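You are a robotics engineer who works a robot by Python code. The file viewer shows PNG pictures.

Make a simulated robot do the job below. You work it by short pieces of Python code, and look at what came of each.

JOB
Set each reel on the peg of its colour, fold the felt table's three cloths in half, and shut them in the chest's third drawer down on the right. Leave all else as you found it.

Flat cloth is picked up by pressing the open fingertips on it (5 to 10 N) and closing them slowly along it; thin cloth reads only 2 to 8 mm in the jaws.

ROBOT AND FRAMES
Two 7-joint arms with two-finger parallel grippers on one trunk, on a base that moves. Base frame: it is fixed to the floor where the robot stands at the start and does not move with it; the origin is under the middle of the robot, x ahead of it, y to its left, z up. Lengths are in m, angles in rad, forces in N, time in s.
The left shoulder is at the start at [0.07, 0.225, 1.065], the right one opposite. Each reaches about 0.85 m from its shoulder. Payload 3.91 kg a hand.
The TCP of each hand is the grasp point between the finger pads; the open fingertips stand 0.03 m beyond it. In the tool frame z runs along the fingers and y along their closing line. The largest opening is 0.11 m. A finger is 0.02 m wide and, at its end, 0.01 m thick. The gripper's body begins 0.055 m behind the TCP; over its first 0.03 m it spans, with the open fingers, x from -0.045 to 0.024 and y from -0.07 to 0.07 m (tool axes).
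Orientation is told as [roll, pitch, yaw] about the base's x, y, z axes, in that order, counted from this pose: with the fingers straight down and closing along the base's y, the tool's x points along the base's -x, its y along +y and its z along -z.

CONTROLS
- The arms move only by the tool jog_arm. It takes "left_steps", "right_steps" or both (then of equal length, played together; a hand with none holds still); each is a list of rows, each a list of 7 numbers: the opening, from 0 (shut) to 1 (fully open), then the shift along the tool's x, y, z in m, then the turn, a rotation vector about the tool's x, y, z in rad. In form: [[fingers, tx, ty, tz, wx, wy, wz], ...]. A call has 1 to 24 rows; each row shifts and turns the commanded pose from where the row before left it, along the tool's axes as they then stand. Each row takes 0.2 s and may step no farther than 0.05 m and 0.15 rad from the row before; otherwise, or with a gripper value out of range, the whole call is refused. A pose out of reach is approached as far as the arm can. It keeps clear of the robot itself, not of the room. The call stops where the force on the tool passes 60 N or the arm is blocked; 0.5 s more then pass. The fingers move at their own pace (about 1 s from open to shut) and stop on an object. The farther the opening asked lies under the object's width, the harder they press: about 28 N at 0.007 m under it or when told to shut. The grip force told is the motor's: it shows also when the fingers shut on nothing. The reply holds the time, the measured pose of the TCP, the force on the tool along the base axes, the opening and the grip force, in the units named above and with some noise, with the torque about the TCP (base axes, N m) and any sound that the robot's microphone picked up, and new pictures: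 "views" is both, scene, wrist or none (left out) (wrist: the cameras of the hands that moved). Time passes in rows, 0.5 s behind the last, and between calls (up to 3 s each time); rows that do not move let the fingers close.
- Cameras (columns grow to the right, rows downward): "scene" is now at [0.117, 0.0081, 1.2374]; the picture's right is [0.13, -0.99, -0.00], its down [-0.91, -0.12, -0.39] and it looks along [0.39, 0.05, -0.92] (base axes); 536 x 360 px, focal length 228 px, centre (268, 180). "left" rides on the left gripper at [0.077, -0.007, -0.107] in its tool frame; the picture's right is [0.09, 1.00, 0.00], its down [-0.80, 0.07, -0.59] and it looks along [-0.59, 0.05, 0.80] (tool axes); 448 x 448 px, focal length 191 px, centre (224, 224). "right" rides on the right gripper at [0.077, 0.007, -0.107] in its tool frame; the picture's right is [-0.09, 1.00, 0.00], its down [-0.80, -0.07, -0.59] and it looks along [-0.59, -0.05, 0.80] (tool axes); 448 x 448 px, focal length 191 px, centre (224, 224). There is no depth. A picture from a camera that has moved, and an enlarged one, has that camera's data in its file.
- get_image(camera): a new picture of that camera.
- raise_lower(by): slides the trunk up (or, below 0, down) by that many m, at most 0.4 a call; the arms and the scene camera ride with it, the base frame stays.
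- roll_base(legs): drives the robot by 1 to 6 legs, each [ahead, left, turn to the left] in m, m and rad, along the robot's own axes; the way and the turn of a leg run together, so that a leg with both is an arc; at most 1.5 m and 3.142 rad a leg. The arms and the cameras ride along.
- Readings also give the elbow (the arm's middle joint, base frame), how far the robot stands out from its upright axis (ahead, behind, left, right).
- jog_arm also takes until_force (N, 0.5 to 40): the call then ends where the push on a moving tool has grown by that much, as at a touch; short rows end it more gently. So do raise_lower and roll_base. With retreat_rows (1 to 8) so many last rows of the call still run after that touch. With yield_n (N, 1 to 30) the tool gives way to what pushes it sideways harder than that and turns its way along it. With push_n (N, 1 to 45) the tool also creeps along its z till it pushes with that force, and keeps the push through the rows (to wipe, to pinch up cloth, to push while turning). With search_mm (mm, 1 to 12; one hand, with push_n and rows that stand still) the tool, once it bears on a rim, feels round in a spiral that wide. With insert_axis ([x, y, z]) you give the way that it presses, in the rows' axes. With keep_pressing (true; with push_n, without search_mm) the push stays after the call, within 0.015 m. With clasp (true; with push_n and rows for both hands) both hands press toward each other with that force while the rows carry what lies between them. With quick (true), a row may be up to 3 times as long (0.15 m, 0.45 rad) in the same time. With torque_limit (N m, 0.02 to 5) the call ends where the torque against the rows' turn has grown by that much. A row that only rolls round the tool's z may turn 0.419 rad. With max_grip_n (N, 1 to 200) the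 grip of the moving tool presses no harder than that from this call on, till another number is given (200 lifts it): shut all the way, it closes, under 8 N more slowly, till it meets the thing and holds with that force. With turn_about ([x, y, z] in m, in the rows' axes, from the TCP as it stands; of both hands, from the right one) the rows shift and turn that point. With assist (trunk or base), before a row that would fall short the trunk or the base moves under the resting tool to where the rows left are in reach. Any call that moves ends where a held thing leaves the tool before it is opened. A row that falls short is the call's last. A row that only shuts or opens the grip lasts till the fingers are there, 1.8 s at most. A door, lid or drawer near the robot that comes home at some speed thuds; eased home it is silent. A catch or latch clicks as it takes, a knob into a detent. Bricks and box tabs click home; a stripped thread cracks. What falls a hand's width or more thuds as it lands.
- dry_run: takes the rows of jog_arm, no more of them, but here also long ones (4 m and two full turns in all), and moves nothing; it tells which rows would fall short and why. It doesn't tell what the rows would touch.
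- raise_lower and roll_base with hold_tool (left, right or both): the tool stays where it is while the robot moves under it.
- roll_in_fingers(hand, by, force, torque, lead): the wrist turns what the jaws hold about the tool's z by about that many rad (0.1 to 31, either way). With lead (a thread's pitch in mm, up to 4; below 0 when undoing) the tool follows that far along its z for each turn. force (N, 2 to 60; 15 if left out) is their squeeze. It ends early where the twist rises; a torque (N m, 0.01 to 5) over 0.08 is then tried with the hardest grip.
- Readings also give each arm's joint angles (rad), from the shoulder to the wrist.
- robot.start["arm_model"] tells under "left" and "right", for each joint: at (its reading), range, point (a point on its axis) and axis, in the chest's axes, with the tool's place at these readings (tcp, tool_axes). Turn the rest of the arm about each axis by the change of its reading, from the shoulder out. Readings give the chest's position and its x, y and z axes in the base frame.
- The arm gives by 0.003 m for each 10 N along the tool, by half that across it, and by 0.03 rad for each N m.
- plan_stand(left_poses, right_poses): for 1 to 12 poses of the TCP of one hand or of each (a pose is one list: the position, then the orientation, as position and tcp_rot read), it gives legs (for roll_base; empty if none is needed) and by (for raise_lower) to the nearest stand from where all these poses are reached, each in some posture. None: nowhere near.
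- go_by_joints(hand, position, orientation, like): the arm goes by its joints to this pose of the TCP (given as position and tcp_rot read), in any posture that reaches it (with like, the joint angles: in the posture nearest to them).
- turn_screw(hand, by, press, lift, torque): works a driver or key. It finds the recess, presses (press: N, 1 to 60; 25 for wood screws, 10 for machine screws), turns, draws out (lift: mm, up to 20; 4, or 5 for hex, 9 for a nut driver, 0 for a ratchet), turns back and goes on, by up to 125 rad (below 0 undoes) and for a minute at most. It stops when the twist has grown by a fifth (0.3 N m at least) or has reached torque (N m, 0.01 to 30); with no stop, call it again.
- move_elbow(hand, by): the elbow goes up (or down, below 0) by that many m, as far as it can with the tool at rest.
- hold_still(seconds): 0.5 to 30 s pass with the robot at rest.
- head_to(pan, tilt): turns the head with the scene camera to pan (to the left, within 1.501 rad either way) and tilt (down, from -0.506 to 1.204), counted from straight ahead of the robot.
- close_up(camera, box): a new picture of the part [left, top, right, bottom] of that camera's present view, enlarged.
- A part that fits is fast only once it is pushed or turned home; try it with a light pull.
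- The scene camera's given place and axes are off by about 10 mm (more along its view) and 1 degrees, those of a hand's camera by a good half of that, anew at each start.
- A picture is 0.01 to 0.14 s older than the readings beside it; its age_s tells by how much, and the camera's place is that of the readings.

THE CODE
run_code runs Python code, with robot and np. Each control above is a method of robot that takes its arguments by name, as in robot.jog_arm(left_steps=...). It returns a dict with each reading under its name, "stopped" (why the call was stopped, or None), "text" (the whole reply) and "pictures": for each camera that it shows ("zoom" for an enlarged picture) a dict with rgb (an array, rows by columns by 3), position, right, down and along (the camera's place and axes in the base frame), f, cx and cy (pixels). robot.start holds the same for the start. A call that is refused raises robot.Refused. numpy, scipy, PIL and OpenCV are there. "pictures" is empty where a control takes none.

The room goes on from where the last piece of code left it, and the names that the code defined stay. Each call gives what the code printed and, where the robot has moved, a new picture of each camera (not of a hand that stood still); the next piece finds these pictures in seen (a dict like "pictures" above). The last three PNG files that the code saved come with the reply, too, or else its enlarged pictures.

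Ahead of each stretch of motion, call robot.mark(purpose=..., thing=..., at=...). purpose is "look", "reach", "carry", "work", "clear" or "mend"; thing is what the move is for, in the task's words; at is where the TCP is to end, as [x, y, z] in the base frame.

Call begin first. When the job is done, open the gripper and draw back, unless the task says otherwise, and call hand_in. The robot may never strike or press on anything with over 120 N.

Request:
begin()

```text
The code runs in /workdir/runs/start0.
time_s: 0.0
left_position: [0.4271, 0.1181, 0.5944]
left_tcp_rot: [0.0, 0.0, 0.0]
left_force: [0.0, 0.0, 0.0]
left_torque: [0.0, 0.0, 0.0]
left_width: 0.1099
left_grasp_force: 0.0
left_joint angles: [-0.026, 0.017, -0.312, 1.716, 0.073, -1.684, 0.239]
left_elbow: [0.081, 0.224, 0.764]
right_position: [0.3969, -0.1951, 0.545]
right_tcp_rot: [0.0, 0.003, 0.002]
right_force: [0.0, 0.0, 0.0]
right_torque: [0.0, 0.0, 0.0]
right_width: 0.1099
right_grasp_force: 0.0
right_joint angles: [-0.173, 0.016, -0.089, 1.719, -0.007, -1.545, 0.096]
right_elbow: [0.038, -0.228, 0.766]
trunk travel left (down, up): [-0.56, 0.38]
robot x, y, heading: [-0.0003, 0.0005, 0.001]
stands out: [0.47, 0.26, 0.28, 0.28]
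chest position: [0.0027, -0.0002, 1.0645]
chest axes: [[1.0, 0.0, -0.0025], [0.0, 1.0, 0.0002], [0.0025, -0.0002, 1.0]]
head pan, tilt: [0.131, 1.166]
at 0 s; pictures: scene, right, left
```

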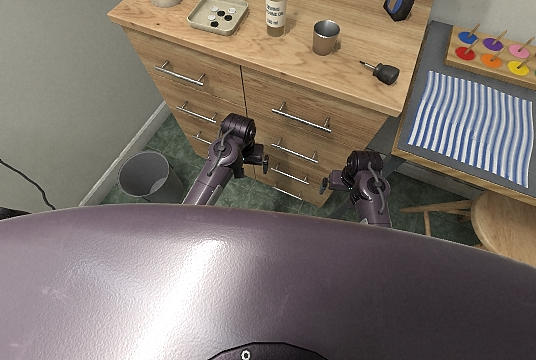

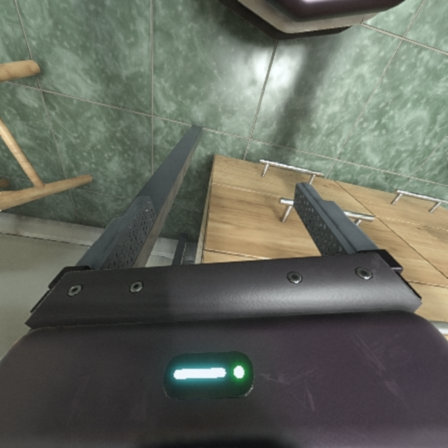

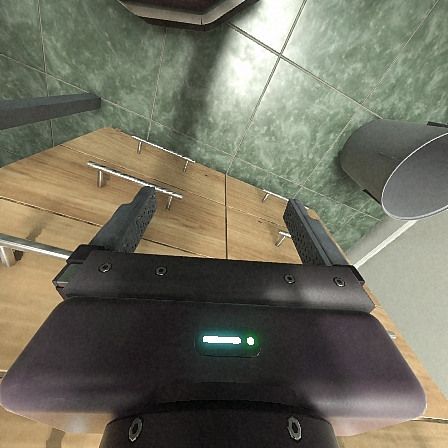

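```python
import numpy as np, cv2, os, json
from PIL import Image
print(robot.start.keys())
print(robot.start['text'] if 'text' in robot.start else '')
print(robot.start['arm_model'])
print({k:(v if k!='rgb' else v.shape) for k,v in robot.start['pictures']['scene'].items()})
def save(p,name,scale=2):
    im=Image.fromarray(p['rgb'] if isinstance(p,dict) else p)
    if scale!=1: im=im.resize((int(im.width*scale),int(im.height*scale)),Image.LANCZOS)
    im.save(name)
P={}
P['s0']=robot.start['pictures']['scene']
robot.mark(purpose='look',thing='felt table, reels and cloths',at=[0.3969,-0.1951,0.545])
r=robot.head_to(pan=-0.7,tilt=0.65)
P['s1']=r['pictures']['scene']; save(P['s1'],'a.png')
print(r['text'])
```

```text
dict_keys(['stopped', 'text', 'time_s', 'left_position', 'left_tcp_rot', 'left_force', 'left_torque', 'left_width', 'left_grasp_force', 'left_joint angles', 'left_elbow', 'right_position', 'right_tcp_rot', 'right_force', 'right_torque', 'right_width', 'right_grasp_force', 'right_joint angles', 'right_elbow', 'trunk travel left (down, up)', 'robot x, y, heading', 'stands out', 'chest position', 'chest axes', 'head pan, tilt', 'pictures', 'arm_model'])
time_s: 0.0
left_position: [0.4271, 0.1181, 0.5944]
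left_tcp_rot: [0.0, 0.0, 0.0]
left_force: [0.0, 0.0, 0.0]
left_torque: [0.0, 0.0, 0.0]
left_width: 0.1099
left_grasp_force: 0.0
left_joint angles: [-0.026, 0.017, -0.312, 1.716, 0.073, -1.684, 0.239]
left_elbow: [0.081, 0.224, 0.764]
right_position: [0.3969, -0.1951, 0.545]
right_tcp_rot: [0.0, 0.003, 0.002]
right_force: [0.0, 0.0, 0.0]
right_torque: [0.0, 0.0, 0.0]
right_width: 0.1099
right_grasp_force: 0.0
right_joint angles: [-0.173, 0.016, -0.089, 1.719, -0.007, -1.545, 0.096]
right_elbow: [0.038, -0.228, 0.766]
trunk travel left (down, up): [-0.56, 0.38]
robot x, y, heading: [-0.0003, 0.0005, 0.001]
stands out: [0.47, 0.26, 0.28, 0.28]
chest position: [0.0027, -0.0002, 1.0645]
chest axes: [[1.0, 0.0, -0.0025], [0.0, 1.0, 0.0002], [0.0025, -0.0002, 1.0]]
head pan, tilt: [0.131, 1.166]
{'left': {'at': [-0.02548, 0.01745, -0.31311, 1.71531, 0.07383, -1.68407, 0.23963], 'range': [[-1.15192, 2.96706], [-0.40143, 2.56563], [-2.56563, 2.56563], [0.03491, 2.51327], [-1.46608, 1.46608], [-2.00713, 2.00713], [-3.00197, 3.00197]], 'point': [[0.0673, 0.1552, 0.0003], [0.0673, 0.2252, 0.0003], [0.0652, 0.2268, -0.0897], [0.0794, 0.2242, -0.3001], [0.3509, 0.1361, -0.2866], [0.4232, 0.1184, -0.2778], [0.4235, 0.1184, -0.3328]], 'axis': [[0.0, -1.0, 0.0002], [0.9997, 0.0, -0.023], [0.023, -0.0172, 0.9996], [-0.3083, -0.9513, -0.0093], [-0.1143, 0.0273, 0.9931], [-0.2377, -0.9713, -0.0007], [-0.0045, 0.0004, 1.0]], 'slides': [False, False, False, False, False, False, False], 'tcp': [0.4241, 0.1184, -0.4678], 'tool_axes': [[-1.0, 0.0004, -0.0045], [0.0004, 1.0, -0.0004], [0.0045, -0.0004, -1.0]]}, 'right': {'at': [-0.17331, 0.01553, -0.08849, 1.71845, -0.00768, -1.54514, 0.09669], 'range': [[-1.15192, 2.96706], [-0.40143, 2.56563], [-2.56563, 2.56563], [0.03491, 2.51327], [-1.46608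, 1.46608], [-2.00713, 2.00713], [-3.00197, 3.00197]], 'point': [[0.0673, -0.1548, 0.0004], [0.0673, -0.2248, 0.0004], [0.052, -0.2262, -0.0883], [0.0359, -0.2277, -0.2986], [0.3192, -0.2022, -0.3254], [0.3938, -0.1949, -0.3272], [0.3939, -0.1949, -0.3822]], 'axis': [[0.0, -1.0, 0.0002], [-0.9854, 0.0, 0.17], [-0.17, -0.0157, -0.9853], [0.0898, -0.996, 0.0004], [-0.0238, -0.0025, -0.9997], [0.0975, -0.9952, 0.0002], [0.0017, 0.0, -1.0]], 'slides': [False, False, False, False, False, False, False], 'tcp': [0.3942, -0.1949, -0.5172], 'tool_axes': [[-1.0, -0.0009, -0.0017], [-0.0009, 1.0, 0.0], [0.0017, 0.0, -1.0]]}}
{'position': array([0.117 , 0.0081, 1.2374]), 'right': array([ 1.300e-01, -9.915e-01, -5.000e-04]), 'down': array([-0.9121, -0.1194, -0.3922]), 'along': array([ 0.3888,  0.0515, -0.9199]), 'f': 227.8, 'cx': 268.0, 'cy': 180.0, 'age_s': 0.04, 'rgb': (360, 536, 3)}
time_s: 1.6
left_position: [0.4267, 0.1178, 0.5948]
left_tcp_rot: [0.0, 0.002, 0.0]
left_force: [0.4, 0.4, 0.6]
left_torque: [0.01, 0.06, 0.01]
left_width: 0.1099
left_grasp_force: 0.0
left_joint angles: [-0.026, 0.017, -0.314, 1.716, 0.073, -1.686, 0.241]
left_elbow: [0.081, 0.224, 0.764]
right_position: [0.3971, -0.1953, 0.5448]
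right_tcp_rot: [0.0, 0.003, 0.002]
right_force: [-0.3, -1.3, 0.3]
right_torque: [0.21, 0.0, 0.0]
right_width: 0.1099
right_grasp_force: 0.0
right_joint angles: [-0.173, 0.014, -0.087, 1.717, -0.009, -1.546, 0.096]
right_elbow: [0.038, -0.228, 0.766]
trunk travel left (down, up): [-0.56, 0.38]
robot x, y, heading: [-0.0003, 0.0005, 0.001]
stands out: [0.47, 0.26, 0.28, 0.28]
chest position: [0.0027, -0.0003, 1.0645]
chest axes: [[1.0, 0.0, -0.0025], [0.0, 1.0, 0.0003], [0.0025, -0.0003, 1.0]]
head pan, tilt: [-0.698, 0.648]
at 2 s; pictures: scene, a.png
```

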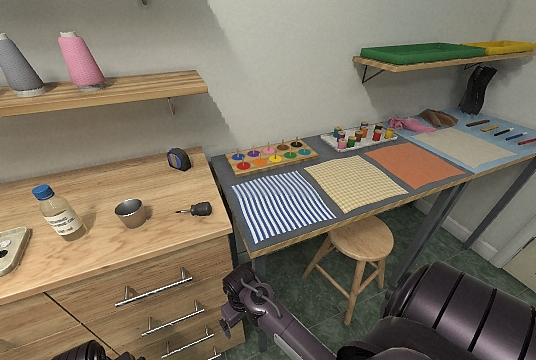

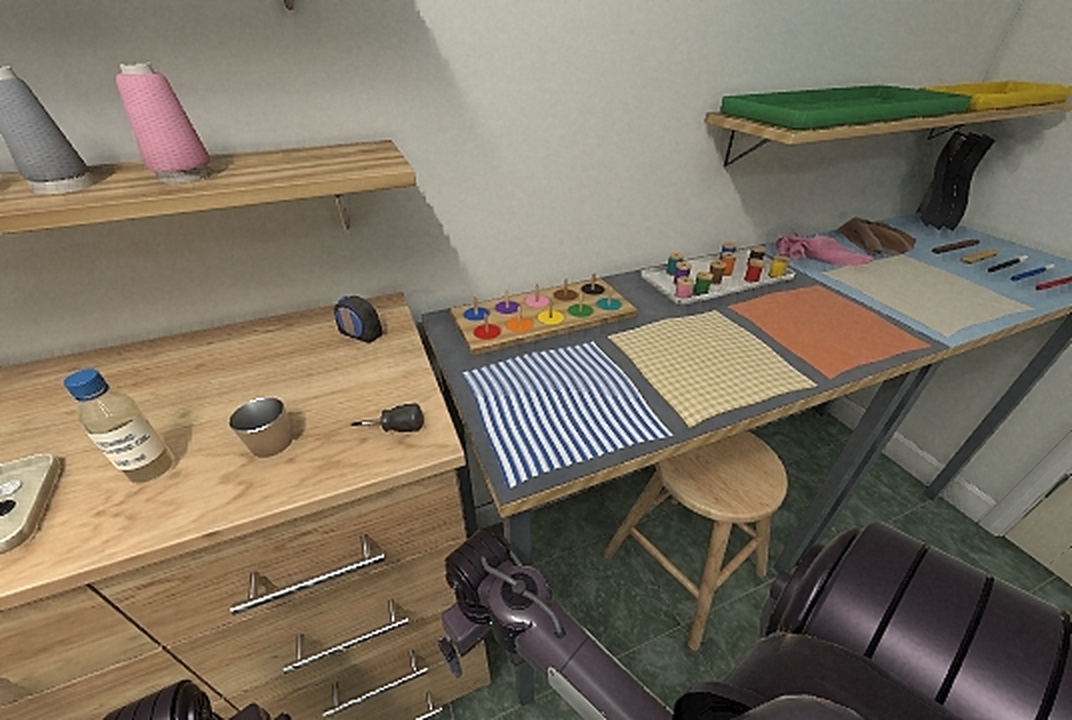

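```python
z=robot.close_up(camera='scene',box=[215,130,335,190]); P['z_pegs']=z['pictures']['zoom']
print({k:(v if k!='rgb' else v.shape) for k,v in P['z_pegs'].items()})
z=robot.close_up(camera='scene',box=[310,110,410,165]); P['z_reels']=z['pictures']['zoom']
z=robot.close_up(camera='scene',box=[200,120,500,320]); P['z_table']=z['pictures']['zoom']
print(z['text'])
```

```text
{'position': array([ 0.129 , -0.0639,  1.2806]), 'right': array([-0.6428, -0.766 ,  0.0014]), 'down': array([-0.4643,  0.3882, -0.7961]), 'along': array([ 0.6092, -0.5124, -0.6052]), 'f': 1017.4, 'cx': 236.7, 'cy': 269.3, 'age_s': 0.023, 'rgb': (360, 536, 3)}
1.79 times; it has an f, cx and cy of its own
at 2 s; pictures: 004_zoom.png, 005_zoom.png, 006_zoom.png
```

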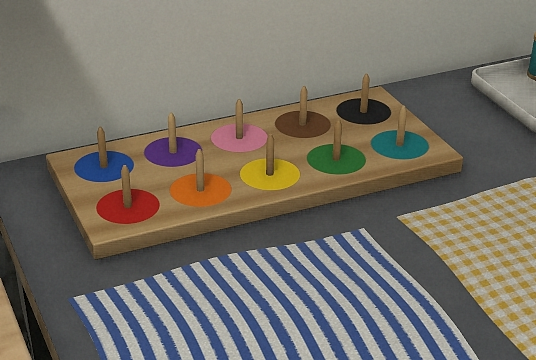

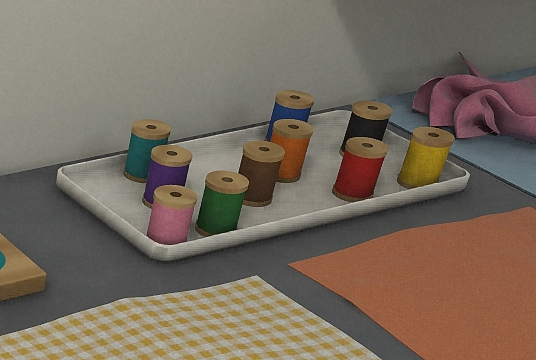

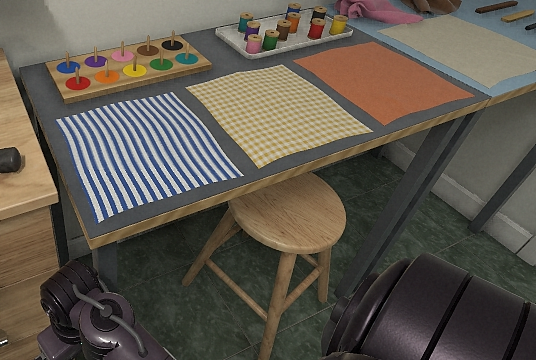

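```python
r=robot.head_to(pan=-1.35,tilt=0.6)
P['s2']=r['pictures']['scene']; save(P['s2'],'a.png')
print({k:(v if k!='rgb' else v.shape) for k,v in P['s2'].items()})
print({k:(v if k!='rgb' else v.shape) for k,v in P['s1'].items()})
save(P['s0'],'b.png')
```

```text
{'position': array([ 0.0754, -0.0988,  1.2856]), 'right': array([-0.9756, -0.2196,  0.0024]), 'down': array([-0.126 ,  0.5506, -0.8252]), 'along': array([ 0.1799, -0.8053, -0.5649]), 'f': 227.8, 'cx': 268.0, 'cy': 180.0, 'age_s': 0.02, 'rgb': (360, 536, 3)}
{'position': array([ 0.129 , -0.0639,  1.2806]), 'right': array([-0.6428, -0.766 ,  0.0014]), 'down': array([-0.4643,  0.3882, -0.7961]), 'along': array([ 0.6092, -0.5124, -0.6052]), 'f': 227.8, 'cx': 268.0, 'cy': 180.0, 'age_s': 0.023, 'rgb': (360, 536, 3)}
at 3 s; pictures: scene, a.png, b.png
```

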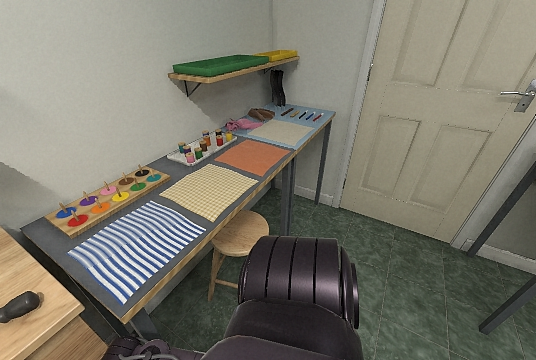

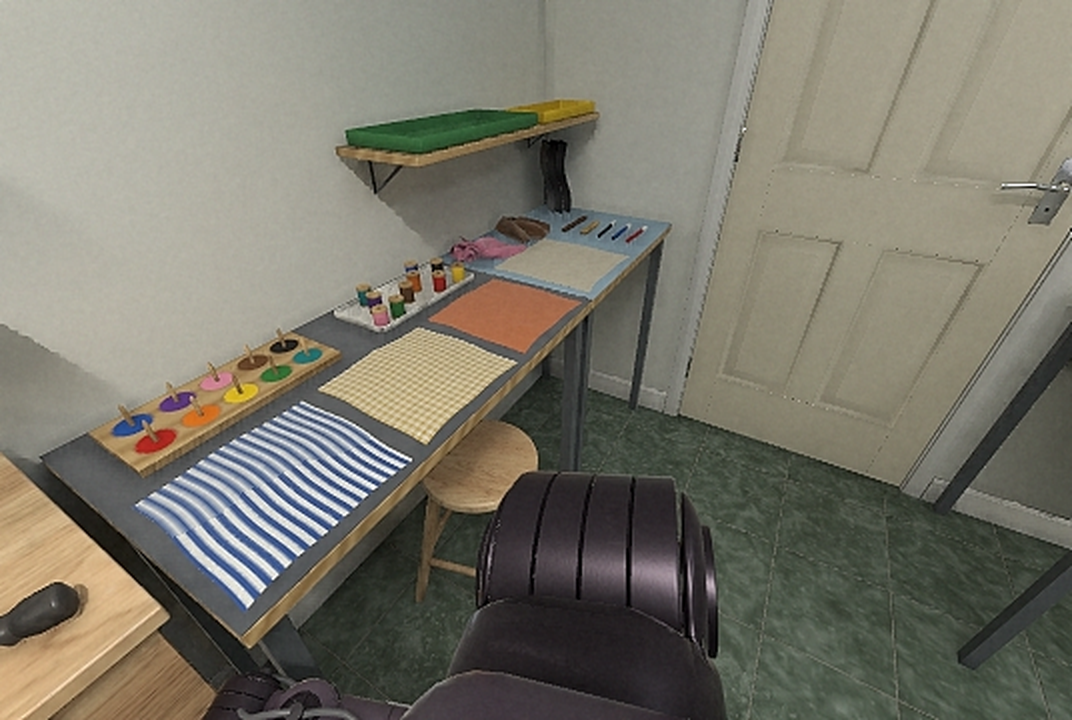

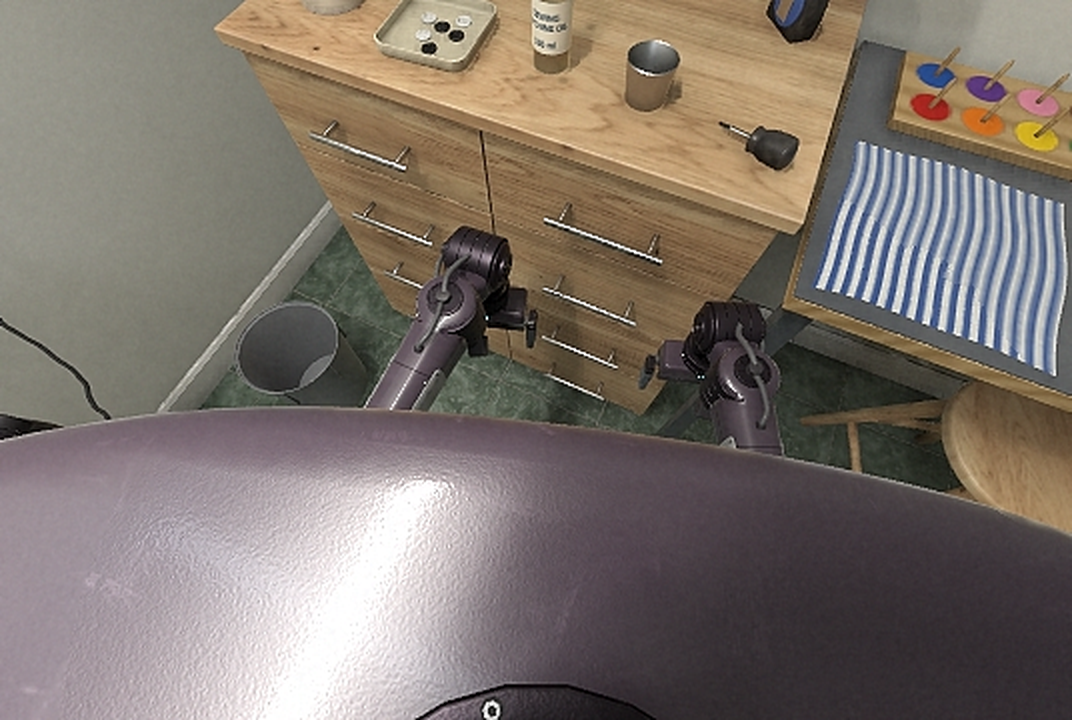

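```python
def ray(p,u,v):
    d=np.array(p['along'])+np.array(p['right'])*(u-p['cx'])/p['f']+np.array(p['down'])*(v-p['cy'])/p['f']
    return np.array(p['position'],float),d/np.linalg.norm(d)
def onz(p,u,v,z):
    o,d=ray(p,u,v); return o+d*(z-o[2])/d[2]
def tri(obs):
    A=np.zeros((3,3));b=np.zeros(3)
    for p,u,v in obs:
        o,d=ray(p,u,v); M=np.eye(3)-np.outer(d,d); A+=M;b+=M@o
    X=np.linalg.solve(A,b)
    res=[np.linalg.norm(np.cross(X-ray(p,u,v)[0],ray(p,u,v)[1])) for p,u,v in obs]
    return X,np.round(res,4)
def proj(p,X):
    q=np.array(X,float)-np.array(p['position']); z=q@np.array(p['along'])
    return np.array([p['cx']+p['f']*(q@np.array(p['right']))/z,p['cy']+p['f']*(q@np.array(p['down']))/z])
np.set_printoptions(precision=4,suppress=True,linewidth=160)
s0,s1,s2=P['s0'],P['s1'],P['s2']
print('table FL corner',tri([(s0,785/2,301/2),(s1,502/2,507/2),(s2,245/2,637/2)]))
print('cloth FL',tri([(s0,816/2,288/2),(s1,511/2,487/2),(s2,249/2,607/2)]))
print('cloth FR',tri([(s0,1056/2,373/2),(s1,672/2,435/2),(s2,412/2,460/2)]))
print('cloth BL',tri([(s0,858/2,142/2),(s1,463/2,372/2),(s2,136/2,505/2)]))
print('chest top FR',tri([(s0,803/2,222/2),(s1,464/2,455/2),(s2,168/2,612/2)]))
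print('chest floor', onz(s0,641/2,415/2,0), onz(s1,490/2,683/2,0))
print('table leg floor', onz(s1,526/2,703/2,0),onz(s0,655/2,440/2,0))
for n,(u,v) in dict(a=(695,648),b=(607,556),c=(762,577)).items(): print('stool leg',onz(s1,u/2,v/2,0))
print('stool s2',onz(s2,419/2,600/2,0))
print('other leg', onz(s2,968/2,666/2,0),onz(s2,940/2,510/2,0))
print('door', onz(s2,680/2,415/2,0),onz(s2,900/2,487/2,0))
print('2nd table leg',onz(s2,633/2,408/2,0), onz(s1,930/2,497/2,0))
print('bin', onz(s0,340/2,400/2,0))
print('wall left', onz(s0,170/2,410/2,0), onz(s0,340/2,215/2,0))
```

```text
table FL corner (array([ 0.4586, -0.2747,  0.7221]), array([0.0016, 0.0031, 0.0016]))
cloth FL (array([ 0.4525, -0.2897,  0.7626]), array([0.0029, 0.0013, 0.0021]))
cloth FR (array([ 0.3646, -0.5274,  0.7757]), array([0.005 , 0.0021, 0.0035]))
cloth BL (array([ 0.7117, -0.378 ,  0.7591]), array([0.0027, 0.0016, 0.0027]))
chest top FR (array([ 0.4954, -0.2482,  0.8187]), array([0.0067, 0.0016, 0.0076]))
chest floor [ 0.5118 -0.2368  0.    ] [ 0.5066 -0.2389  0.    ]
table leg floor [ 0.42   -0.2801  0.    ] [ 0.4456 -0.2777  0.    ]
stool leg [ 0.2346 -0.6815  0.    ]
stool leg [ 0.547  -0.6921  0.    ]
stool leg [ 0.2191 -0.9849 -0.    ]
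stool s2 [ 0.5433 -0.6886  0.    ]
other leg [-0.8798 -0.8398  0.    ] [-1.0442 -1.3602  0.    ]
door [-0.2029 -1.6642  0.    ] [-0.9535 -1.4399  0.    ]
2nd table leg [-0.0057 -1.6661  0.    ] [-0.002  -1.6705  0.    ]
bin [0.4449 0.6145 0.    ]
wall left [0.3539 1.0814 0.    ] [1.0871 0.8115 0.    ]
at 3 s; pictures: none, as the robot has not moved
```

```python
zt=0.755
for z in (0.74,0.755,0.77):
    a=onz(s1,502/2,507/2,z); b=onz(s1,949/2,347/2,z); c=onz(s1,421/2,314/2,z)
    print(z,a,b,c,np.degrees(np.arctan2(*(b-a)[[1,0]]))+90,np.degrees(np.arctan2(*(c-a)[[1,0]])),np.linalg.norm(b-a),np.linalg.norm(c-a))
a=onz(s0,216/2,30/2,0.84); b=onz(s0,803/2,222/2,0.84);print(a,b,np.degrees(np.arctan2(*(b-a)[[1,0]]))+90)
TH=np.radians(-19.5)
def W(a,l,z=None):  # room coords (ahead, left) -> base
    x=a*np.cos(TH)-l*np.sin(TH); y=a*np.sin(TH)+l*np.cos(TH)
    return np.array([x,y] if z is None else [x,y,z])
def Rm(X):
    X=np.array(X,float); o=X.copy(); o[0]=X[0]*np.cos(TH)+X[1]*np.sin(TH); o[1]=-X[0]*np.sin(TH)+X[1]*np.cos(TH); return o
def topview(p,z,a0,a1,l0,l1,res=0.001,grid=0.1):
    A=np.arange(a1,a0,-res); L=np.arange(l1,l0,-res)
    LL,AA=np.meshgrid(L,A)
    X=AA*np.cos(TH)-LL*np.sin(TH); Y=AA*np.sin(TH)+LL*np.cos(TH)
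    Q=np.stack([X,Y,np.full_like(X,z)],-1)-np.array(p['position'])
    zz=Q@np.array(p['along']); zz[zz<1e-3]=1e-3
    u=p['cx']+p['f']*(Q@np.array(p['right']))/zz; v=p['cy']+p['f']*(Q@np.array(p['down']))/zz
    im=cv2.remap(np.ascontiguousarray(p['rgb']),(u-0.5).astype(np.float32),(v-0.5).astype(np.float32),cv2.INTER_CUBIC)
    if grid:
        for a in np.arange(np.ceil(a0/grid)*grid,a1,grid):
            r=int(round((a1-a)/res)); cv2.line(im,(0,r),(im.shape[1],r),(255,255,0),1) if False else None
            for l in np.arange(np.ceil(l0/grid)*grid,l1,grid):
                c=int(round((l1-l)/res)); cv2.drawMarker(im,(c,r),(255,0,255),cv2.MARKER_CROSS,7,1)
            cv2.putText(im,'%.2f'%a,(2,r-2),0,0.4,(255,255,0),1)
        for l in np.arange(np.ceil(l0/grid)*grid,l1,grid):
            c=int(round((l1-l)/res)); cv2.putText(im,'%.2f'%l,(c-15,12),0,0.4,(255,255,0),1)
    return im
save(topview(s1,0.755,0.3,1.2,-1.3,0.1,0.00125),'a.png',1)
for X in [(0.2346,-0.6815,0),(0.547,-0.692,0),(0.219,-0.985,0),(0.51,-0.238,0),(0.4456,-0.2777,0),(-0.88,-0.84,0),(0.445,0.6145,0),(0.354,1.08,0),(-0.2,-1.66,0)]: print(X,Rm(X))
```

```text
0.74 [ 0.4471 -0.2708  0.74  ] [ 0.166  -1.1967  0.74  ] [ 0.9714 -0.4327  0.74  ] -16.892196638870175 -17.15832010868574 0.9675916130365583 0.5486562817223457
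0.755 [ 0.4383 -0.2651  0.755 ] [ 0.1649 -1.1652  0.755 ] [ 0.948  -0.4224  0.755 ] -16.892196638870175 -17.15832010868575 0.9407438990233352 0.5334327444936456
0.77 [ 0.4295 -0.2593  0.77  ] [ 0.1639 -1.1338  0.77  ] [ 0.9246 -0.4122  0.77  ] -16.892196638870175 -17.158320108685746 0.9138961850101124 0.5182092072649457
[0.7162 0.5299 0.84  ] [ 0.4846 -0.2366  0.84  ] -16.81384801714917
(0.2346, -0.6815, 0) [ 0.4486 -0.5641  0.    ]
(0.547, -0.692, 0) [ 0.7466 -0.4697  0.    ]
(0.219, -0.985, 0) [ 0.5352 -0.8554  0.    ]
(0.51, -0.238, 0) [ 0.5602 -0.0541  0.    ]
(0.4456, -0.2777, 0) [ 0.5127 -0.113   0.    ]
(-0.88, -0.84, 0) [-0.5491 -1.0856  0.    ]
(0.445, 0.6145, 0) [0.2144 0.7278 0.    ]
(0.354, 1.08, 0) [-0.0268  1.1362  0.    ]
(-0.2, -1.66, 0) [ 0.3656 -1.6315  0.    ]
at 3 s; pictures: a.png
```

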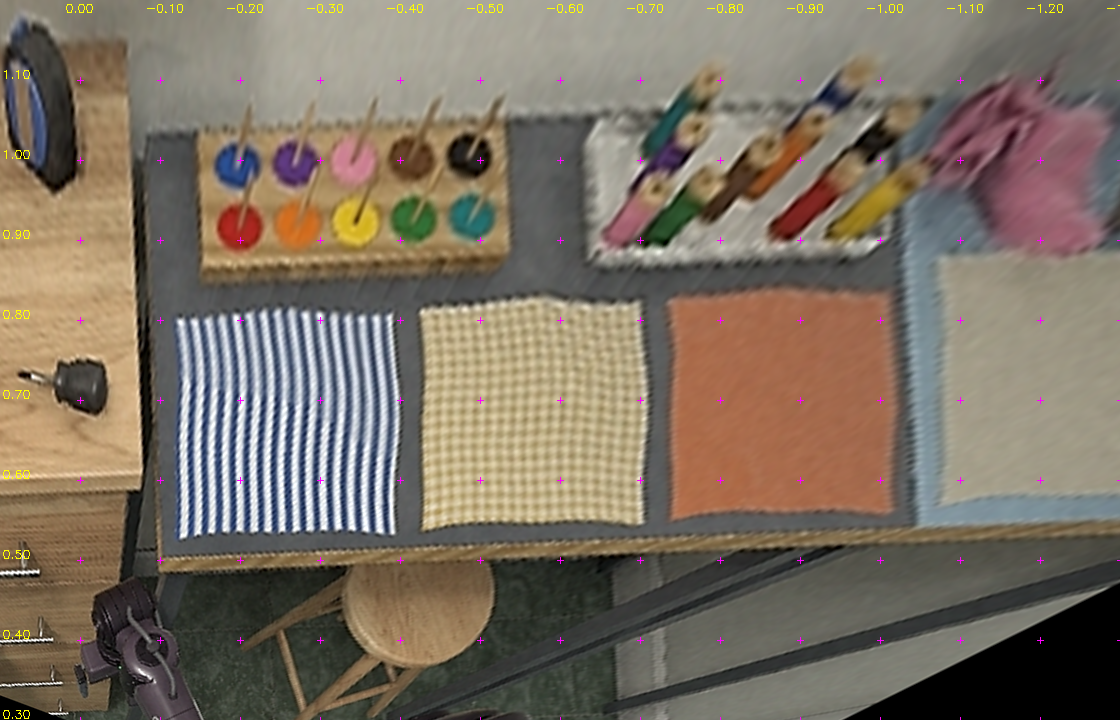

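```python
TH=np.radians(-17.0)
P['r0']=robot.get_image(camera='right')['pictures']['right']; P['l0']=robot.get_image(camera='left')['pictures']['left']
save(P['r0'],'a.png',2); save(P['l0'],'b.png',2)
for k in ('r0','l0'): print({k:(v if k!='rgb' else v.shape) for k,v in P[k].items()})
print([m for m in dir(robot) if not m.startswith('_')])
```

```text
{'position': array([ 0.3197, -0.1889,  0.6521]), 'right': array([ 0.0877,  0.9961, -0.0003]), 'down': array([ 0.804 , -0.0706,  0.5904]), 'along': array([ 0.5882, -0.052 , -0.807 ]), 'f': 190.6, 'cx': 224.0, 'cy': 224.0, 'age_s': 0.022, 'rgb': (448, 448, 3)}
{'position': array([0.3489, 0.1106, 0.7012]), 'right': array([-0.0871,  0.9962, -0.0002]), 'down': array([0.8024, 0.0703, 0.5927]), 'along': array([ 0.5904,  0.0514, -0.8054]), 'f': 190.6, 'cx': 224.0, 'cy': 224.0, 'age_s': 0.028, 'rgb': (448, 448, 3)}
['Refused', 'start']
at 3 s; pictures: a.png, b.png
```

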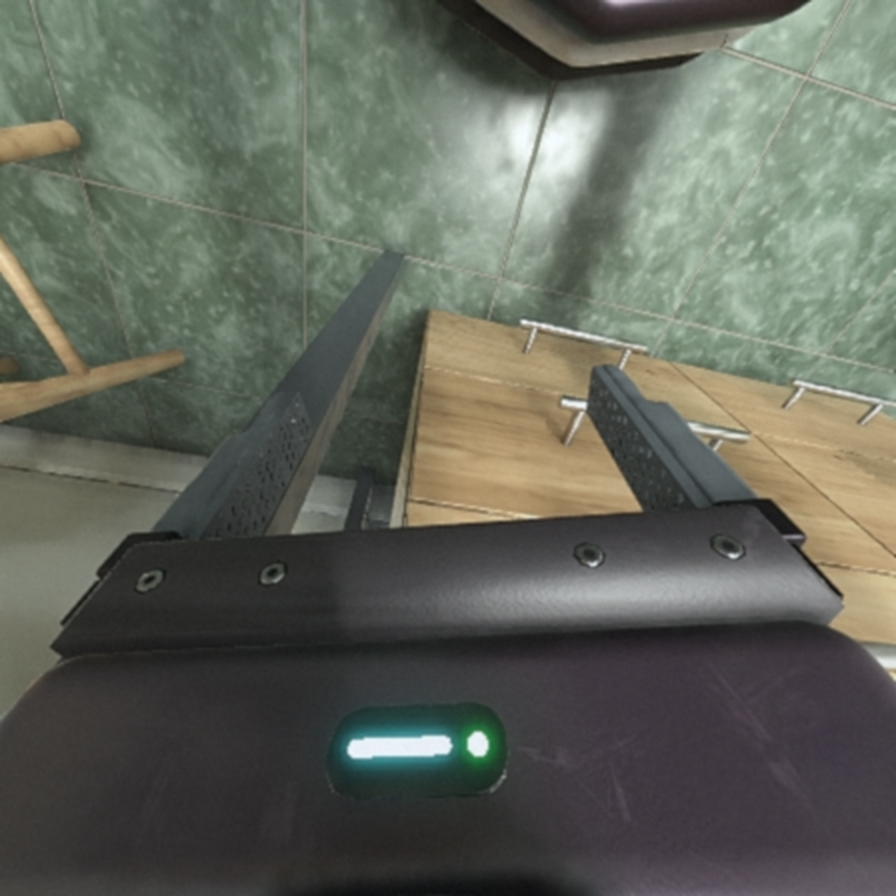

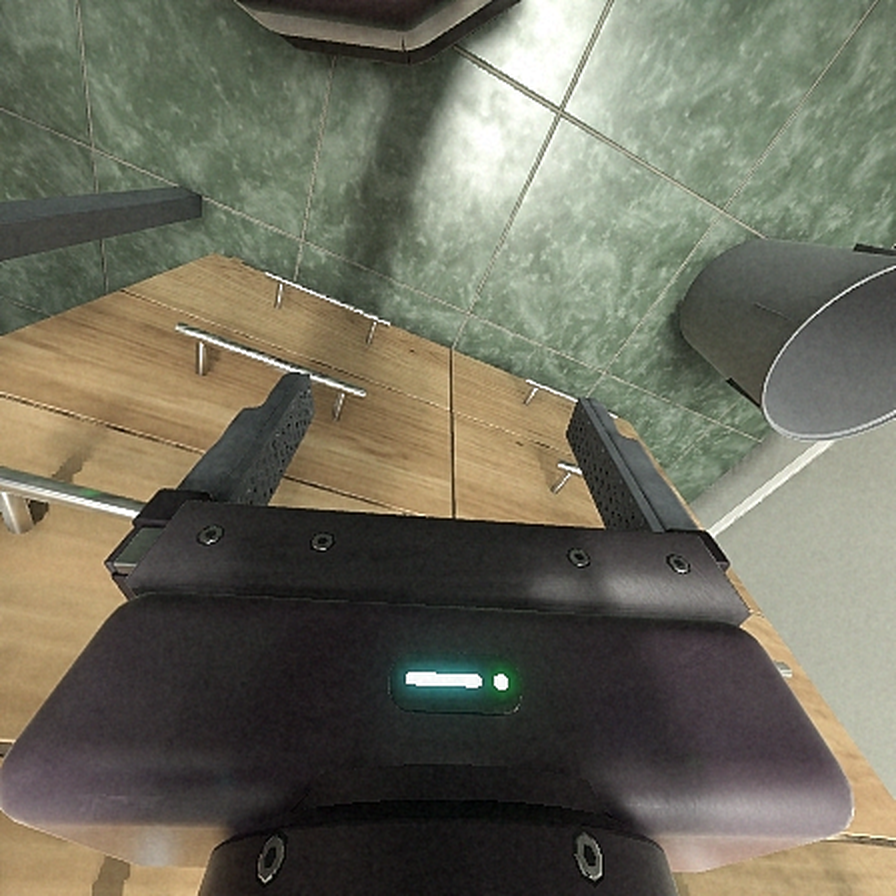

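```python
r0,l0=P['r0'],P['l0']
def T(*o): return tri([(p,u/2,v/2) for p,u,v in o])
print('base corners',T((r0,555,78),(l0,298,48)),T((r0,700,58),(l0,410,62)))
print(onz(r0,445/2,5/2,0.03),onz(l0,520/2,2/2,0.03))
X,e=T((r0,430,309),(l0,217,254));print('chest corner',X,e,Rm(X))
X,e=T((r0,405,256),(l0,201,219));print('table leg',X,e,Rm(X))
X,e=T((r0,522,322),(l0,265,274),(s0,605,398));print('h4 right end',X,e,Rm(X))
X,e=T((r0,648,350),(l0,390,324),(s0,550,374));print('h4 left end',X,e,Rm(X))
X,e=T((r0,561,402),(l0,177,327),(s0,616,365));print('h3 right end',X,e,Rm(X))
X,e=T((r0,748,437),(l0,365,394),(s0,543,335));print('h3 left end',X,e,Rm(X))
X,e=T((s1,412/2*2,621),(s0,636,325));print('h2 right end',X,e,Rm(X))
X,e=T((s1,384,557),(s0,662,262));print('h1 right end',X,e,Rm(X))
print('stool legs',Rm(onz(r0,75/2,133/2,0)),Rm(onz(r0,183/2,357/2,0)))
```

```text
base corners (array([ 0.2532, -0.0678,  0.0867]), array([0.0021, 0.0021])) (array([0.2582, 0.0622, 0.129 ]), array([0.0038, 0.0038]))
[ 0.1752 -0.1796  0.03  ] [0.1855 0.181  0.03  ]
chest corner [ 0.4868 -0.2312  0.0588] [0.0016 0.0016] [ 0.5331 -0.0787  0.0588]
table leg [ 0.4331 -0.2639  0.0147] [0.0131 0.0131] [ 0.4913 -0.1258  0.0147]
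h4 right end [ 0.48   -0.1115  0.1833] [0.0015 0.0031 0.0045] [0.4917 0.0337 0.1833]
h4 left end [0.5224 0.0393 0.1981] [0.003  0.0092 0.0119] [0.4881 0.1903 0.1981]
h3 right end [ 0.4827 -0.109   0.3793] [0.0024 0.0048 0.007 ] [0.4935 0.0369 0.3793]
h3 left end [0.5284 0.0487 0.3855] [0.003  0.0031 0.006 ] [0.491  0.2011 0.3855]
h2 right end [ 0.5034 -0.1199  0.5232] [0.0048 0.0048] [0.5164 0.0325 0.5232]
h1 right end [ 0.5021 -0.1158  0.7156] [0.0024 0.0024] [0.514  0.0361 0.7156]
stool legs [ 0.4255 -0.5775  0.    ] [ 0.728  -0.4985  0.    ]
at 3 s; pictures: none, as the robot has not moved
```

```python
from scipy.spatial.transform import Rotation as Rot
from scipy.optimize import least_squares, minimize
AM=robot.start['arm_model']
R0=np.diag([-1.,1.,-1.])
def rpy2R(rpy): return Rot.from_euler('xyz',rpy).as_matrix()@R0
def R2rpy(R): return Rot.from_matrix(R@R0.T).as_euler('xyz')
def fk(hand,q,pts=False):
    m=AM[hand]; R=np.eye(3); t=np.zeros(3); out=[]
    for i in range(7):
        ax=np.array(m['axis'][i]); ax=ax/np.linalg.norm(ax); p=np.array(m['point'][i])
        out.append(R@p+t)
        Ri=Rot.from_rotvec(ax*(q[i]-m['at'][i])).as_matrix()
        t=t+R@(p-Ri@p); R=R@Ri
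    X=R@np.array(m['tcp'])+t; Rt=R@np.array(m['tool_axes']).T
    return (X,Rt,out) if pts else (X,Rt)
def ik(hand,X,R,q0,w=0.002,qn=None):
    lo,hi=np.array(AM[hand]['range']).T; qn=q0 if qn is None else qn
    def f(q):
        x,r=fk(hand,q)
        return np.r_[x-X,0.2*Rot.from_matrix(r@R.T).as_rotvec(),w*(q-qn)]
    s=least_squares(f,np.clip(q0,lo+0.031,hi-0.031),bounds=(lo+0.03,hi-0.03))
    return s.x,np.linalg.norm(s.fun[:6])
print(fk('right',robot.start['right_joint angles']))
zp=P['z_pegs']; zr=P['z_reels']
pegpx=dict(blue=(104,166),purple=(173,152),pink=(239,138),brown=(302,124),black=(364,111),red=(127,207),orange=(200,190),yellow=(270,175),green=(336,159),teal=(400,145))
reelpx=dict(teal=(151,127),purple=(172,155),pink=(175,195),green=(227,180),brown=(263,149),orange=(293,127),blue=(294,97),black=(373,108),red=(367,146),yellow=(433,134))
for k,(u,v) in pegpx.items(): print('peg',k,Rm(onz(zp,u,v,0.77)))
for k,(u,v) in reelpx.items(): print('reel',k,Rm(onz(zr,u,v,0.805)))
z=robot.close_up(camera='scene',box=[40,150,175,245]); P['z_pegs2']=z['pictures']['zoom']
z=robot.close_up(camera='scene',box=[160,115,250,175]); P['z_reels2']=z['pictures']['zoom']
```

```text
(array([ 0.3945, -0.1949, -0.5169]), array([[-1.    , -0.0015,  0.0027],
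       [-0.0015,  1.    , -0.0003],
       [-0.0027, -0.0003, -1.    ]]))
peg blue [ 0.9597 -0.2334  0.77  ]
peg purple [ 0.9585 -0.3032  0.77  ]
peg pink [ 0.9585 -0.3733  0.77  ]
peg brown [ 0.9597 -0.4438  0.77  ]
peg black [ 0.9594 -0.5155  0.77  ]
peg red [ 0.8839 -0.2317  0.77  ]
peg orange [ 0.8846 -0.3026  0.77  ]
peg yellow [ 0.8832 -0.373   0.77  ]
peg green [ 0.8849 -0.4439  0.77  ]
peg teal [ 0.884  -0.5146  0.77  ]
reel teal [ 0.977  -0.7561  0.805 ]
reel purple [ 0.9213 -0.737   0.805 ]
reel pink [ 0.858  -0.6915  0.805 ]
reel green [ 0.8633 -0.7498  0.805 ]
reel brown [ 0.8997 -0.8198  0.805 ]
reel orange [ 0.926  -0.8772  0.805 ]
reel blue [ 0.98   -0.9265  0.805 ]
reel black [ 0.9303 -0.9777  0.805 ]
reel red [ 0.8683 -0.9102  0.805 ]
reel yellow [ 0.8643 -0.9848  0.805 ]
at 3 s; pictures: 011_zoom.png, 012_zoom.png
```

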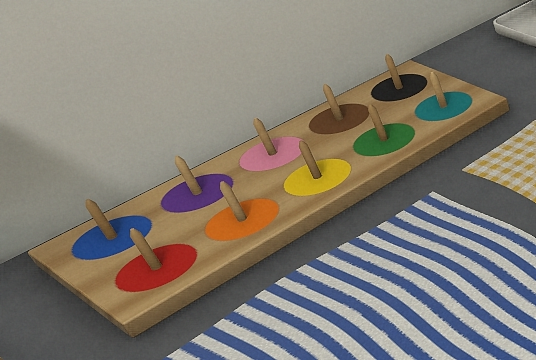

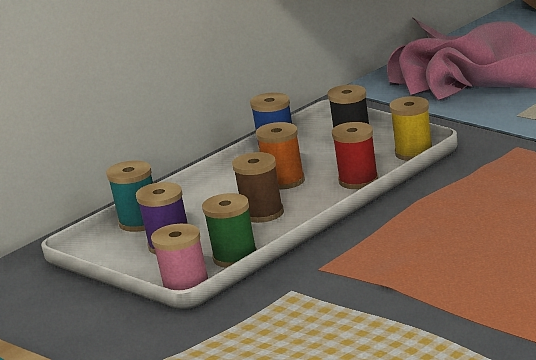

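```python
pegs0={k:Rm(onz(zp,u,v,0.77))[:2] for k,(u,v) in pegpx.items()}
reels0={k:Rm(onz(zr,u,v,0.805))[:2] for k,(u,v) in reelpx.items()}
tg=np.array(list(pegs0.values())+list(reels0.values()))
legs=np.array([[0.425,-0.578],[0.52,-0.88],[0.51,-0.14],[0.51,-1.03]])
for side,sg in (('right',-1),('left',1)):
    best=[]
    for a in np.arange(0.05,0.3,0.01):
        for l in np.arange(-1.0,-0.2,0.01):
            if np.min(np.linalg.norm(legs-[a,l],axis=1))<0.315: continue
            for h in np.radians(np.arange(-110,111,10)):
                s=np.array([a+0.07*np.cos(h)-sg*0.225*np.sin(h),l+0.07*np.sin(h)+sg*0.225*np.cos(h)])
                d=np.linalg.norm(tg-s,axis=1)
                best.append((d.max(),np.sum(d>0.64),a,l,np.degrees(h),*s))
    best.sort(); print(side); print(np.array(best[:8]))
```

```text
right
[[  0.7101   3.       0.21    -0.81   110.       0.3975  -0.6673]
 [  0.7121   4.       0.2     -0.8    110.       0.3875  -0.6573]
 [  0.7143   6.       0.19    -0.79   110.       0.3775  -0.6473]
 [  0.7151   3.       0.21    -0.81   100.       0.4194  -0.702 ]
 [  0.7157   9.       0.12    -0.67    90.       0.345   -0.6   ]
 [  0.716    9.       0.11    -0.59    70.       0.3454  -0.6012]
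 [  0.7163   3.       0.21    -0.82   110.       0.3975  -0.6773]
 [  0.7163   3.       0.2     -0.8    100.       0.4094  -0.692 ]]
left
[[  0.7112   3.       0.21    -0.81   -40.       0.4083  -0.6826]
 [  0.7114   4.       0.21    -0.81   -30.       0.3831  -0.6501]
 [  0.7128   3.       0.2     -0.8    -40.       0.3983  -0.6726]
 [  0.7132   9.       0.13    -0.69   -50.       0.3474  -0.599 ]
 [  0.7138   6.       0.2     -0.8    -30.       0.3731  -0.6401]
 [  0.7147   4.       0.19    -0.79   -40.       0.3883  -0.6626]
 [  0.7148   9.       0.11    -0.61   -70.       0.3454  -0.5988]
 [  0.7157   7.       0.12    -0.66   -60.       0.3499  -0.6081]]
at 3 s; pictures: none, as the robot has not moved
```

```python
def ona(p,u,v,a):
    o,d=ray(p,u,v); o=Rm(o); d=Rm(d); return o+d*(a-o[0])/d[0]
print('shelf R back-left',ona(s1,707/2,115/2,1.02),ona(s2,337/2,148/2,1.02),Rm(T((s1,707,115),(s2,337,148))[0]))
zz=ona(s1,707/2,115/2,1.02)[2]
print('shelf R front-left',Rm(onz(s1,783/2,130/2,zz)),Rm(onz(s2,418/2,155/2,zz)),Rm(T((s1,783,130),(s2,418,155))[0]))
print('bracket bottom',ona(s1,726/2,165/2,1.02))
X=ona(s1,392/2,141/2,1.02);print('shelf L back-right',X,Rm(onz(s1,415/2,170/2,X[2])))
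print('pink rag',Rm(onz(s1,777/2,247/2,0.78)))
z=robot.close_up(camera='scene',box=[140,30,320,150])
```

```text
shelf R back-left [ 1.02   -0.8007  1.1055] [ 1.02   -0.8024  1.1034] [ 1.0351 -0.8142  1.1015]
shelf R front-left [ 0.8352 -0.827   1.1055] [ 0.8048 -0.823   1.1055] [ 1.1097 -1.1467  1.0319]
bracket bottom [ 1.02   -0.8889  0.9939]
shelf L back-right [ 1.02   -0.1282  1.1064] [ 0.8225 -0.1289  1.1064]
pink rag [ 0.9587 -1.0777  0.78  ]
at 3 s; pictures: 013_zoom.png
```

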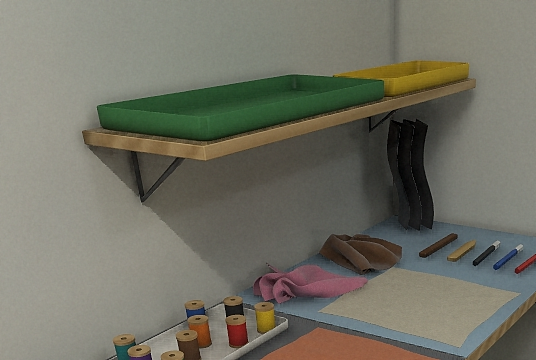

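```python
from scipy.spatial.transform import Slerp
S={'r':robot.start}; cmd={}; grip={'left':1.0,'right':1.0}
def upd(r):
    S['r']=r; return r
def meas(hand,r=None):
    r=r or S['r']; return np.array(r[hand+'_position'],float),rpy2R(r[hand+'_tcp_rot'])
def sync(*hands):
    for h in hands or ('left','right'): cmd[h]=meas(h)
sync()
def brief(r=None,hands=('left','right')):
    r=r or S['r']
    print('t',r['time_s'],'stopped:',r['stopped'],'base',r['robot x, y, heading'],'chest z',r['chest position'][2])
    for h in hands:
        p,R=meas(h,r)
        print(' ',h,'room',Rm(p),'rpy',r[h+'_tcp_rot'],'F',r[h+'_force'],'w',r[h+'_width'],'g',r[h+'_grasp_force'],'err',np.round((p-cmd[h][0])*1000,1),np.round(Rot.from_matrix(R@cmd[h][1].T).as_rotvec(),3))
        print('     q',r[h+'_joint angles'],'elbow',Rm(r[h+'_elbow']))
    for ln in r['text'].split('\n'):
        if not ln.startswith(('time_s','left_','right_','trunk travel','robot x','stands out','chest ','head pan')): print('  >',ln)
def curve(pts,rad=0.05,n=40):
    """dense polyline with rounded corners; returns points and waypoint parameter"""
    pts=[np.array(p,float) for p in pts]; N=len(pts)
    rads=rad if hasattr(rad,'__len__') else [rad]*N
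    out=[pts[0]]; par=[0.]
    for i in range(1,N):
        if i<N-1:
            l1=np.linalg.norm(pts[i]-pts[i-1]); l2=np.linalg.norm(pts[i+1]-pts[i])
            f1=min(rads[i-1]/max(l1,1e-9),0.5); f2=min(rads[i-1]/max(l2,1e-9),0.5)
            A=pts[i]+(pts[i-1]-pts[i])*f1; B=pts[i]+(pts[i+1]-pts[i])*f2
            p0,s0_=out[-1],par[-1]
            for t in np.linspace(0,1,n)[1:]: out.append(p0+(A-p0)*t); par.append(s0_+(i-f1-s0_)*t)
            for t in np.linspace(0,1,n)[1:]:
                out.append((1-t)**2*A+2*t*(1-t)*pts[i]+t*t*B); par.append((1-t)**2*(i-f1)+2*t*(1-t)*i+t*t*(i+f2))
        else:
            p0,s0_=out[-1],par[-1]
            for t in np.linspace(0,1,n)[1:]: out.append(p0+(pts[i]-p0)*t); par.append(s0_+(i-s0_)*t)
    return np.array(out),np.array(par)
def plan(hand,wps,v=0.045,w=0.13,rad=0.05,nrows=None,ease=(2,2),start=None):
    """wps: list of (p,R or None,g or None) -> list of (p,R,g) per row"""
    p0,Ra=start[:2] if start is not None else cmd[hand]
    ps=[p0];Rs=[Ra];gs=[grip[hand] if start is None or len(start)<3 else start[2]]
    for wp in wps:
        ps.append(np.array(wp[0],float)); Rs.append(wp[1] if len(wp)>1 and wp[1] is not None else Rs[-1]); gs.append(wp[2] if len(wp)>2 and wp[2] is not None else gs[-1])
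    C,par=curve(ps,rad); par=np.clip(par,0,len(ps)-1)
    sl=Slerp(np.arange(len(ps)),Rot.from_matrix(np.array(Rs))); RR=sl(par)
    d=np.maximum(np.linalg.norm(np.diff(C,axis=0),axis=1)/v,(RR[:-1].inv()*RR[1:]).magnitude()/w)+1e-9
    s=np.r_[0,np.cumsum(d)]; L=s[-1]
    def prof(n):
        k=np.arange(n); return np.minimum(1,np.minimum((k+1)/(ease[0]+1),(n-k)/(ease[1]+1)))
    n=1
    while prof(n).sum()<L: n+=1
    if nrows: n=max(n,nrows)
    ss=np.cumsum(prof(n)); ss=ss/ss[-1]*L
    out=[]
    for x in ss:
        u=np.interp(x,s,par); p=np.array([np.interp(x,s,C[:,j]) for j in range(3)])
        out.append((p,sl(u).as_matrix(),float(np.interp(u,np.arange(len(ps)),gs))))
    return out
def torows(hand,poses,start=None):
    p,R=start if start is not None else cmd[hand]; rows=[]
    for p2,R2,g in poses:
        rows.append([float(np.clip(g,0,1))]+[float(x) for x in R.T@(p2-p)]+[float(x) for x in Rot.from_matrix(R.T@R2).as_rotvec()]); p,R=p2,R2
    return rows
def play(views='none',**kw):
    hs={h:kw.pop(h) for h in ('left','right') if h in kw}
    n=len(next(iter(hs.values()))); nc=int(np.ceil(n/24)); k=int(np.ceil(n/nc))
    for i in range(0,n,k):
        a={h+'_steps':torows(h,ps[i:i+k]) for h,ps in hs.items()}
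        r=upd(robot.jog_arm(views=views if i+k>=n else 'none',**a,**kw))
        for h,ps in hs.items():
            last=ps[i:i+k][-1]; cmd[h]=(last[0],last[1]); grip[h]=last[2]
        if r['stopped']:
            sync(*hs); break
    return r
def plan2(lw,rw,**kw):
    n=max(len(plan('left',lw,**kw)),len(plan('right',rw,**kw)))
    return dict(left=plan('left',lw,nrows=n,**kw),right=plan('right',rw,nrows=n,**kw))
def dry(**hs):
    n=len(next(iter(hs.values()))); idx=np.unique(np.linspace(0,n-1,min(n,24)).round().astype(int))
    r=robot.dry_run(**{h+'_steps':torows(h,[ps[i] for i in idx]) for h,ps in hs.items()}); return r['text']
def ori(az,tilt):
    """tool tilted by tilt (deg) toward room azimuth az (deg); closing line level"""
    return Rot.from_euler('z',np.radians(az)+TH).as_matrix()@Rot.from_euler('y',-np.radians(tilt)).as_matrix()@R0
def Wv(X): return W(*X)
pl=plan2([((0.41,0.20,0.66),ori(17,12),0.5)],[((0.33,-0.20,0.57),None,None),((0.32,-0.22,0.64),None,None)])
print(dry(**pl))
```

```text
right hand would fall short: row 5, 6 (row 5: the arm would meet the robot's body; short by 0.023 m and 0.0 rad; another posture of the arm reaches the last pose; with assist the robot looks for a place from which the rows are in reach)
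at 3 s; pictures: scene
```

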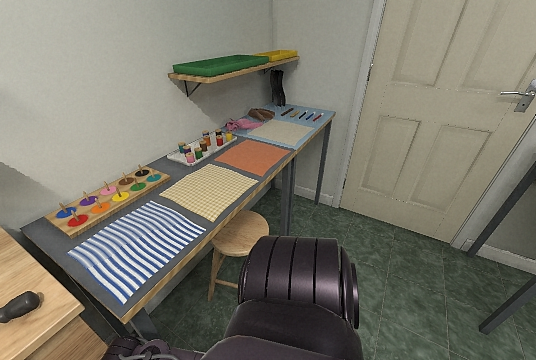

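```python
for tgt in [(0.32,-0.26,0.62),(0.32,-0.28,0.60),(0.33,-0.25,0.60),(0.31,-0.30,0.62),(0.33,-0.26,0.65)]:
    pl=plan2([((0.41,0.20,0.66),ori(17,12),0.5)],[((0.34,-0.21,0.56),None,None),(tgt,None,None)])
    print(tgt,dry(**pl))
```

```text
(0.32, -0.26, 0.62) right hand would fall short: row 5, 6 (row 5: the arm would meet the robot's body; short by 0.013 m and 0.0 rad; another posture of the arm reaches the last pose; with assist the robot looks for a place from which the rows are in reach)
(0.32, -0.28, 0.6) every row is in reach
(0.33, -0.25, 0.6) every row is in reach
(0.31, -0.3, 0.62) every row is in reach
(0.33, -0.26, 0.65) right hand would fall short: row 4, 5, 6 (row 4: the arm would meet the robot's body; short by 0.019 m and 0.0 rad; another posture of the arm reaches the last pose; with assist the robot looks for a place from which the rows are in reach)
at 3 s; pictures: scene
```

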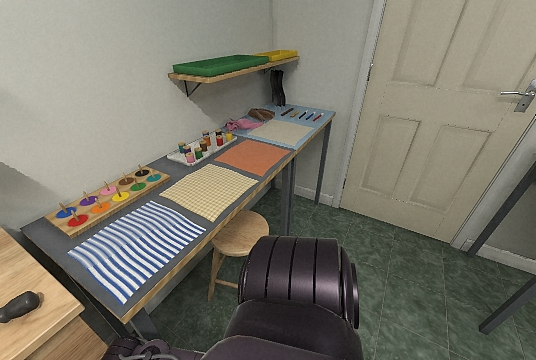

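```python
robot.mark(purpose='reach',thing='reels',at=[0.41,0.20,0.96])
pl=plan2([((0.41,0.20,0.66),ori(17,12),0.5)],[((0.34,-0.21,0.56),None,None),((0.32,-0.28,0.60),None,None)])
r=play(**pl); brief()
r=upd(robot.raise_lower(by=0.30)); sync(); brief()
print(r['stands out'])
```

```text
t 4.7 stopped: None base [-0.0003, 0.0005, 0.001] chest z 1.0645
  left room [0.3335 0.3112 0.6604] rpy [-0.004, -0.211, 0.0] F [0.4, 0.5, -1.6] w 0.0547 g 0.0 err [-0.1  0.1  0.4] [-0.004 -0.002 -0.001]
     q [-0.239, 0.047, -0.098, 2.087, 0.038, -1.632, 0.07] elbow [-0.0521  0.2319  0.769 ]
  right room [ 0.3878 -0.1738  0.6   ] rpy [0.002, 0.003, 0.002] F [-0.1, -0.3, -0.6] w 0.1099 g 0.1 err [0.  0.4 0. ] [ 0.002  0.    -0.   ]
     q [-0.41, -0.108, 0.225, 2.072, -0.087, -1.651, -0.166] elbow [ 0.028  -0.1975  0.783 ]
  > left joints allow a turn about the tool's z of: [2.269, -3.665]
  > right joints allow a turn about the tool's z of: [4.014, -0.698]
t 8.8 stopped: None base [-0.0003, 0.0005, 0.001] chest z 1.3645
  left room [0.3336 0.3111 0.959 ] rpy [-0.002, -0.209, 0.0] F [0.3, -0.1, -1.2] w 0.0547 g 0.1 err [0. 0. 0.] [0. 0. 0.]
     q [-0.239, 0.052, -0.105, 2.084, 0.058, -1.63, 0.059] elbow [-0.0524  0.2329  1.069 ]
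  right room [ 0.3877 -0.1746  0.8987] rpy [0.002, 0.003, 0.002] F [0.9, -0.3, -2.8] w 0.1099 g 0.0 err [0. 0. 0.] [0. 0. 0.]
     q [-0.414, -0.108, 0.225, 2.07, -0.079, -1.646, -0.173] elbow [ 0.027  -0.1977  1.083 ]
[0.44, 0.26, 0.29, 0.35]
at 9 s; pictures: scene, right, left
```

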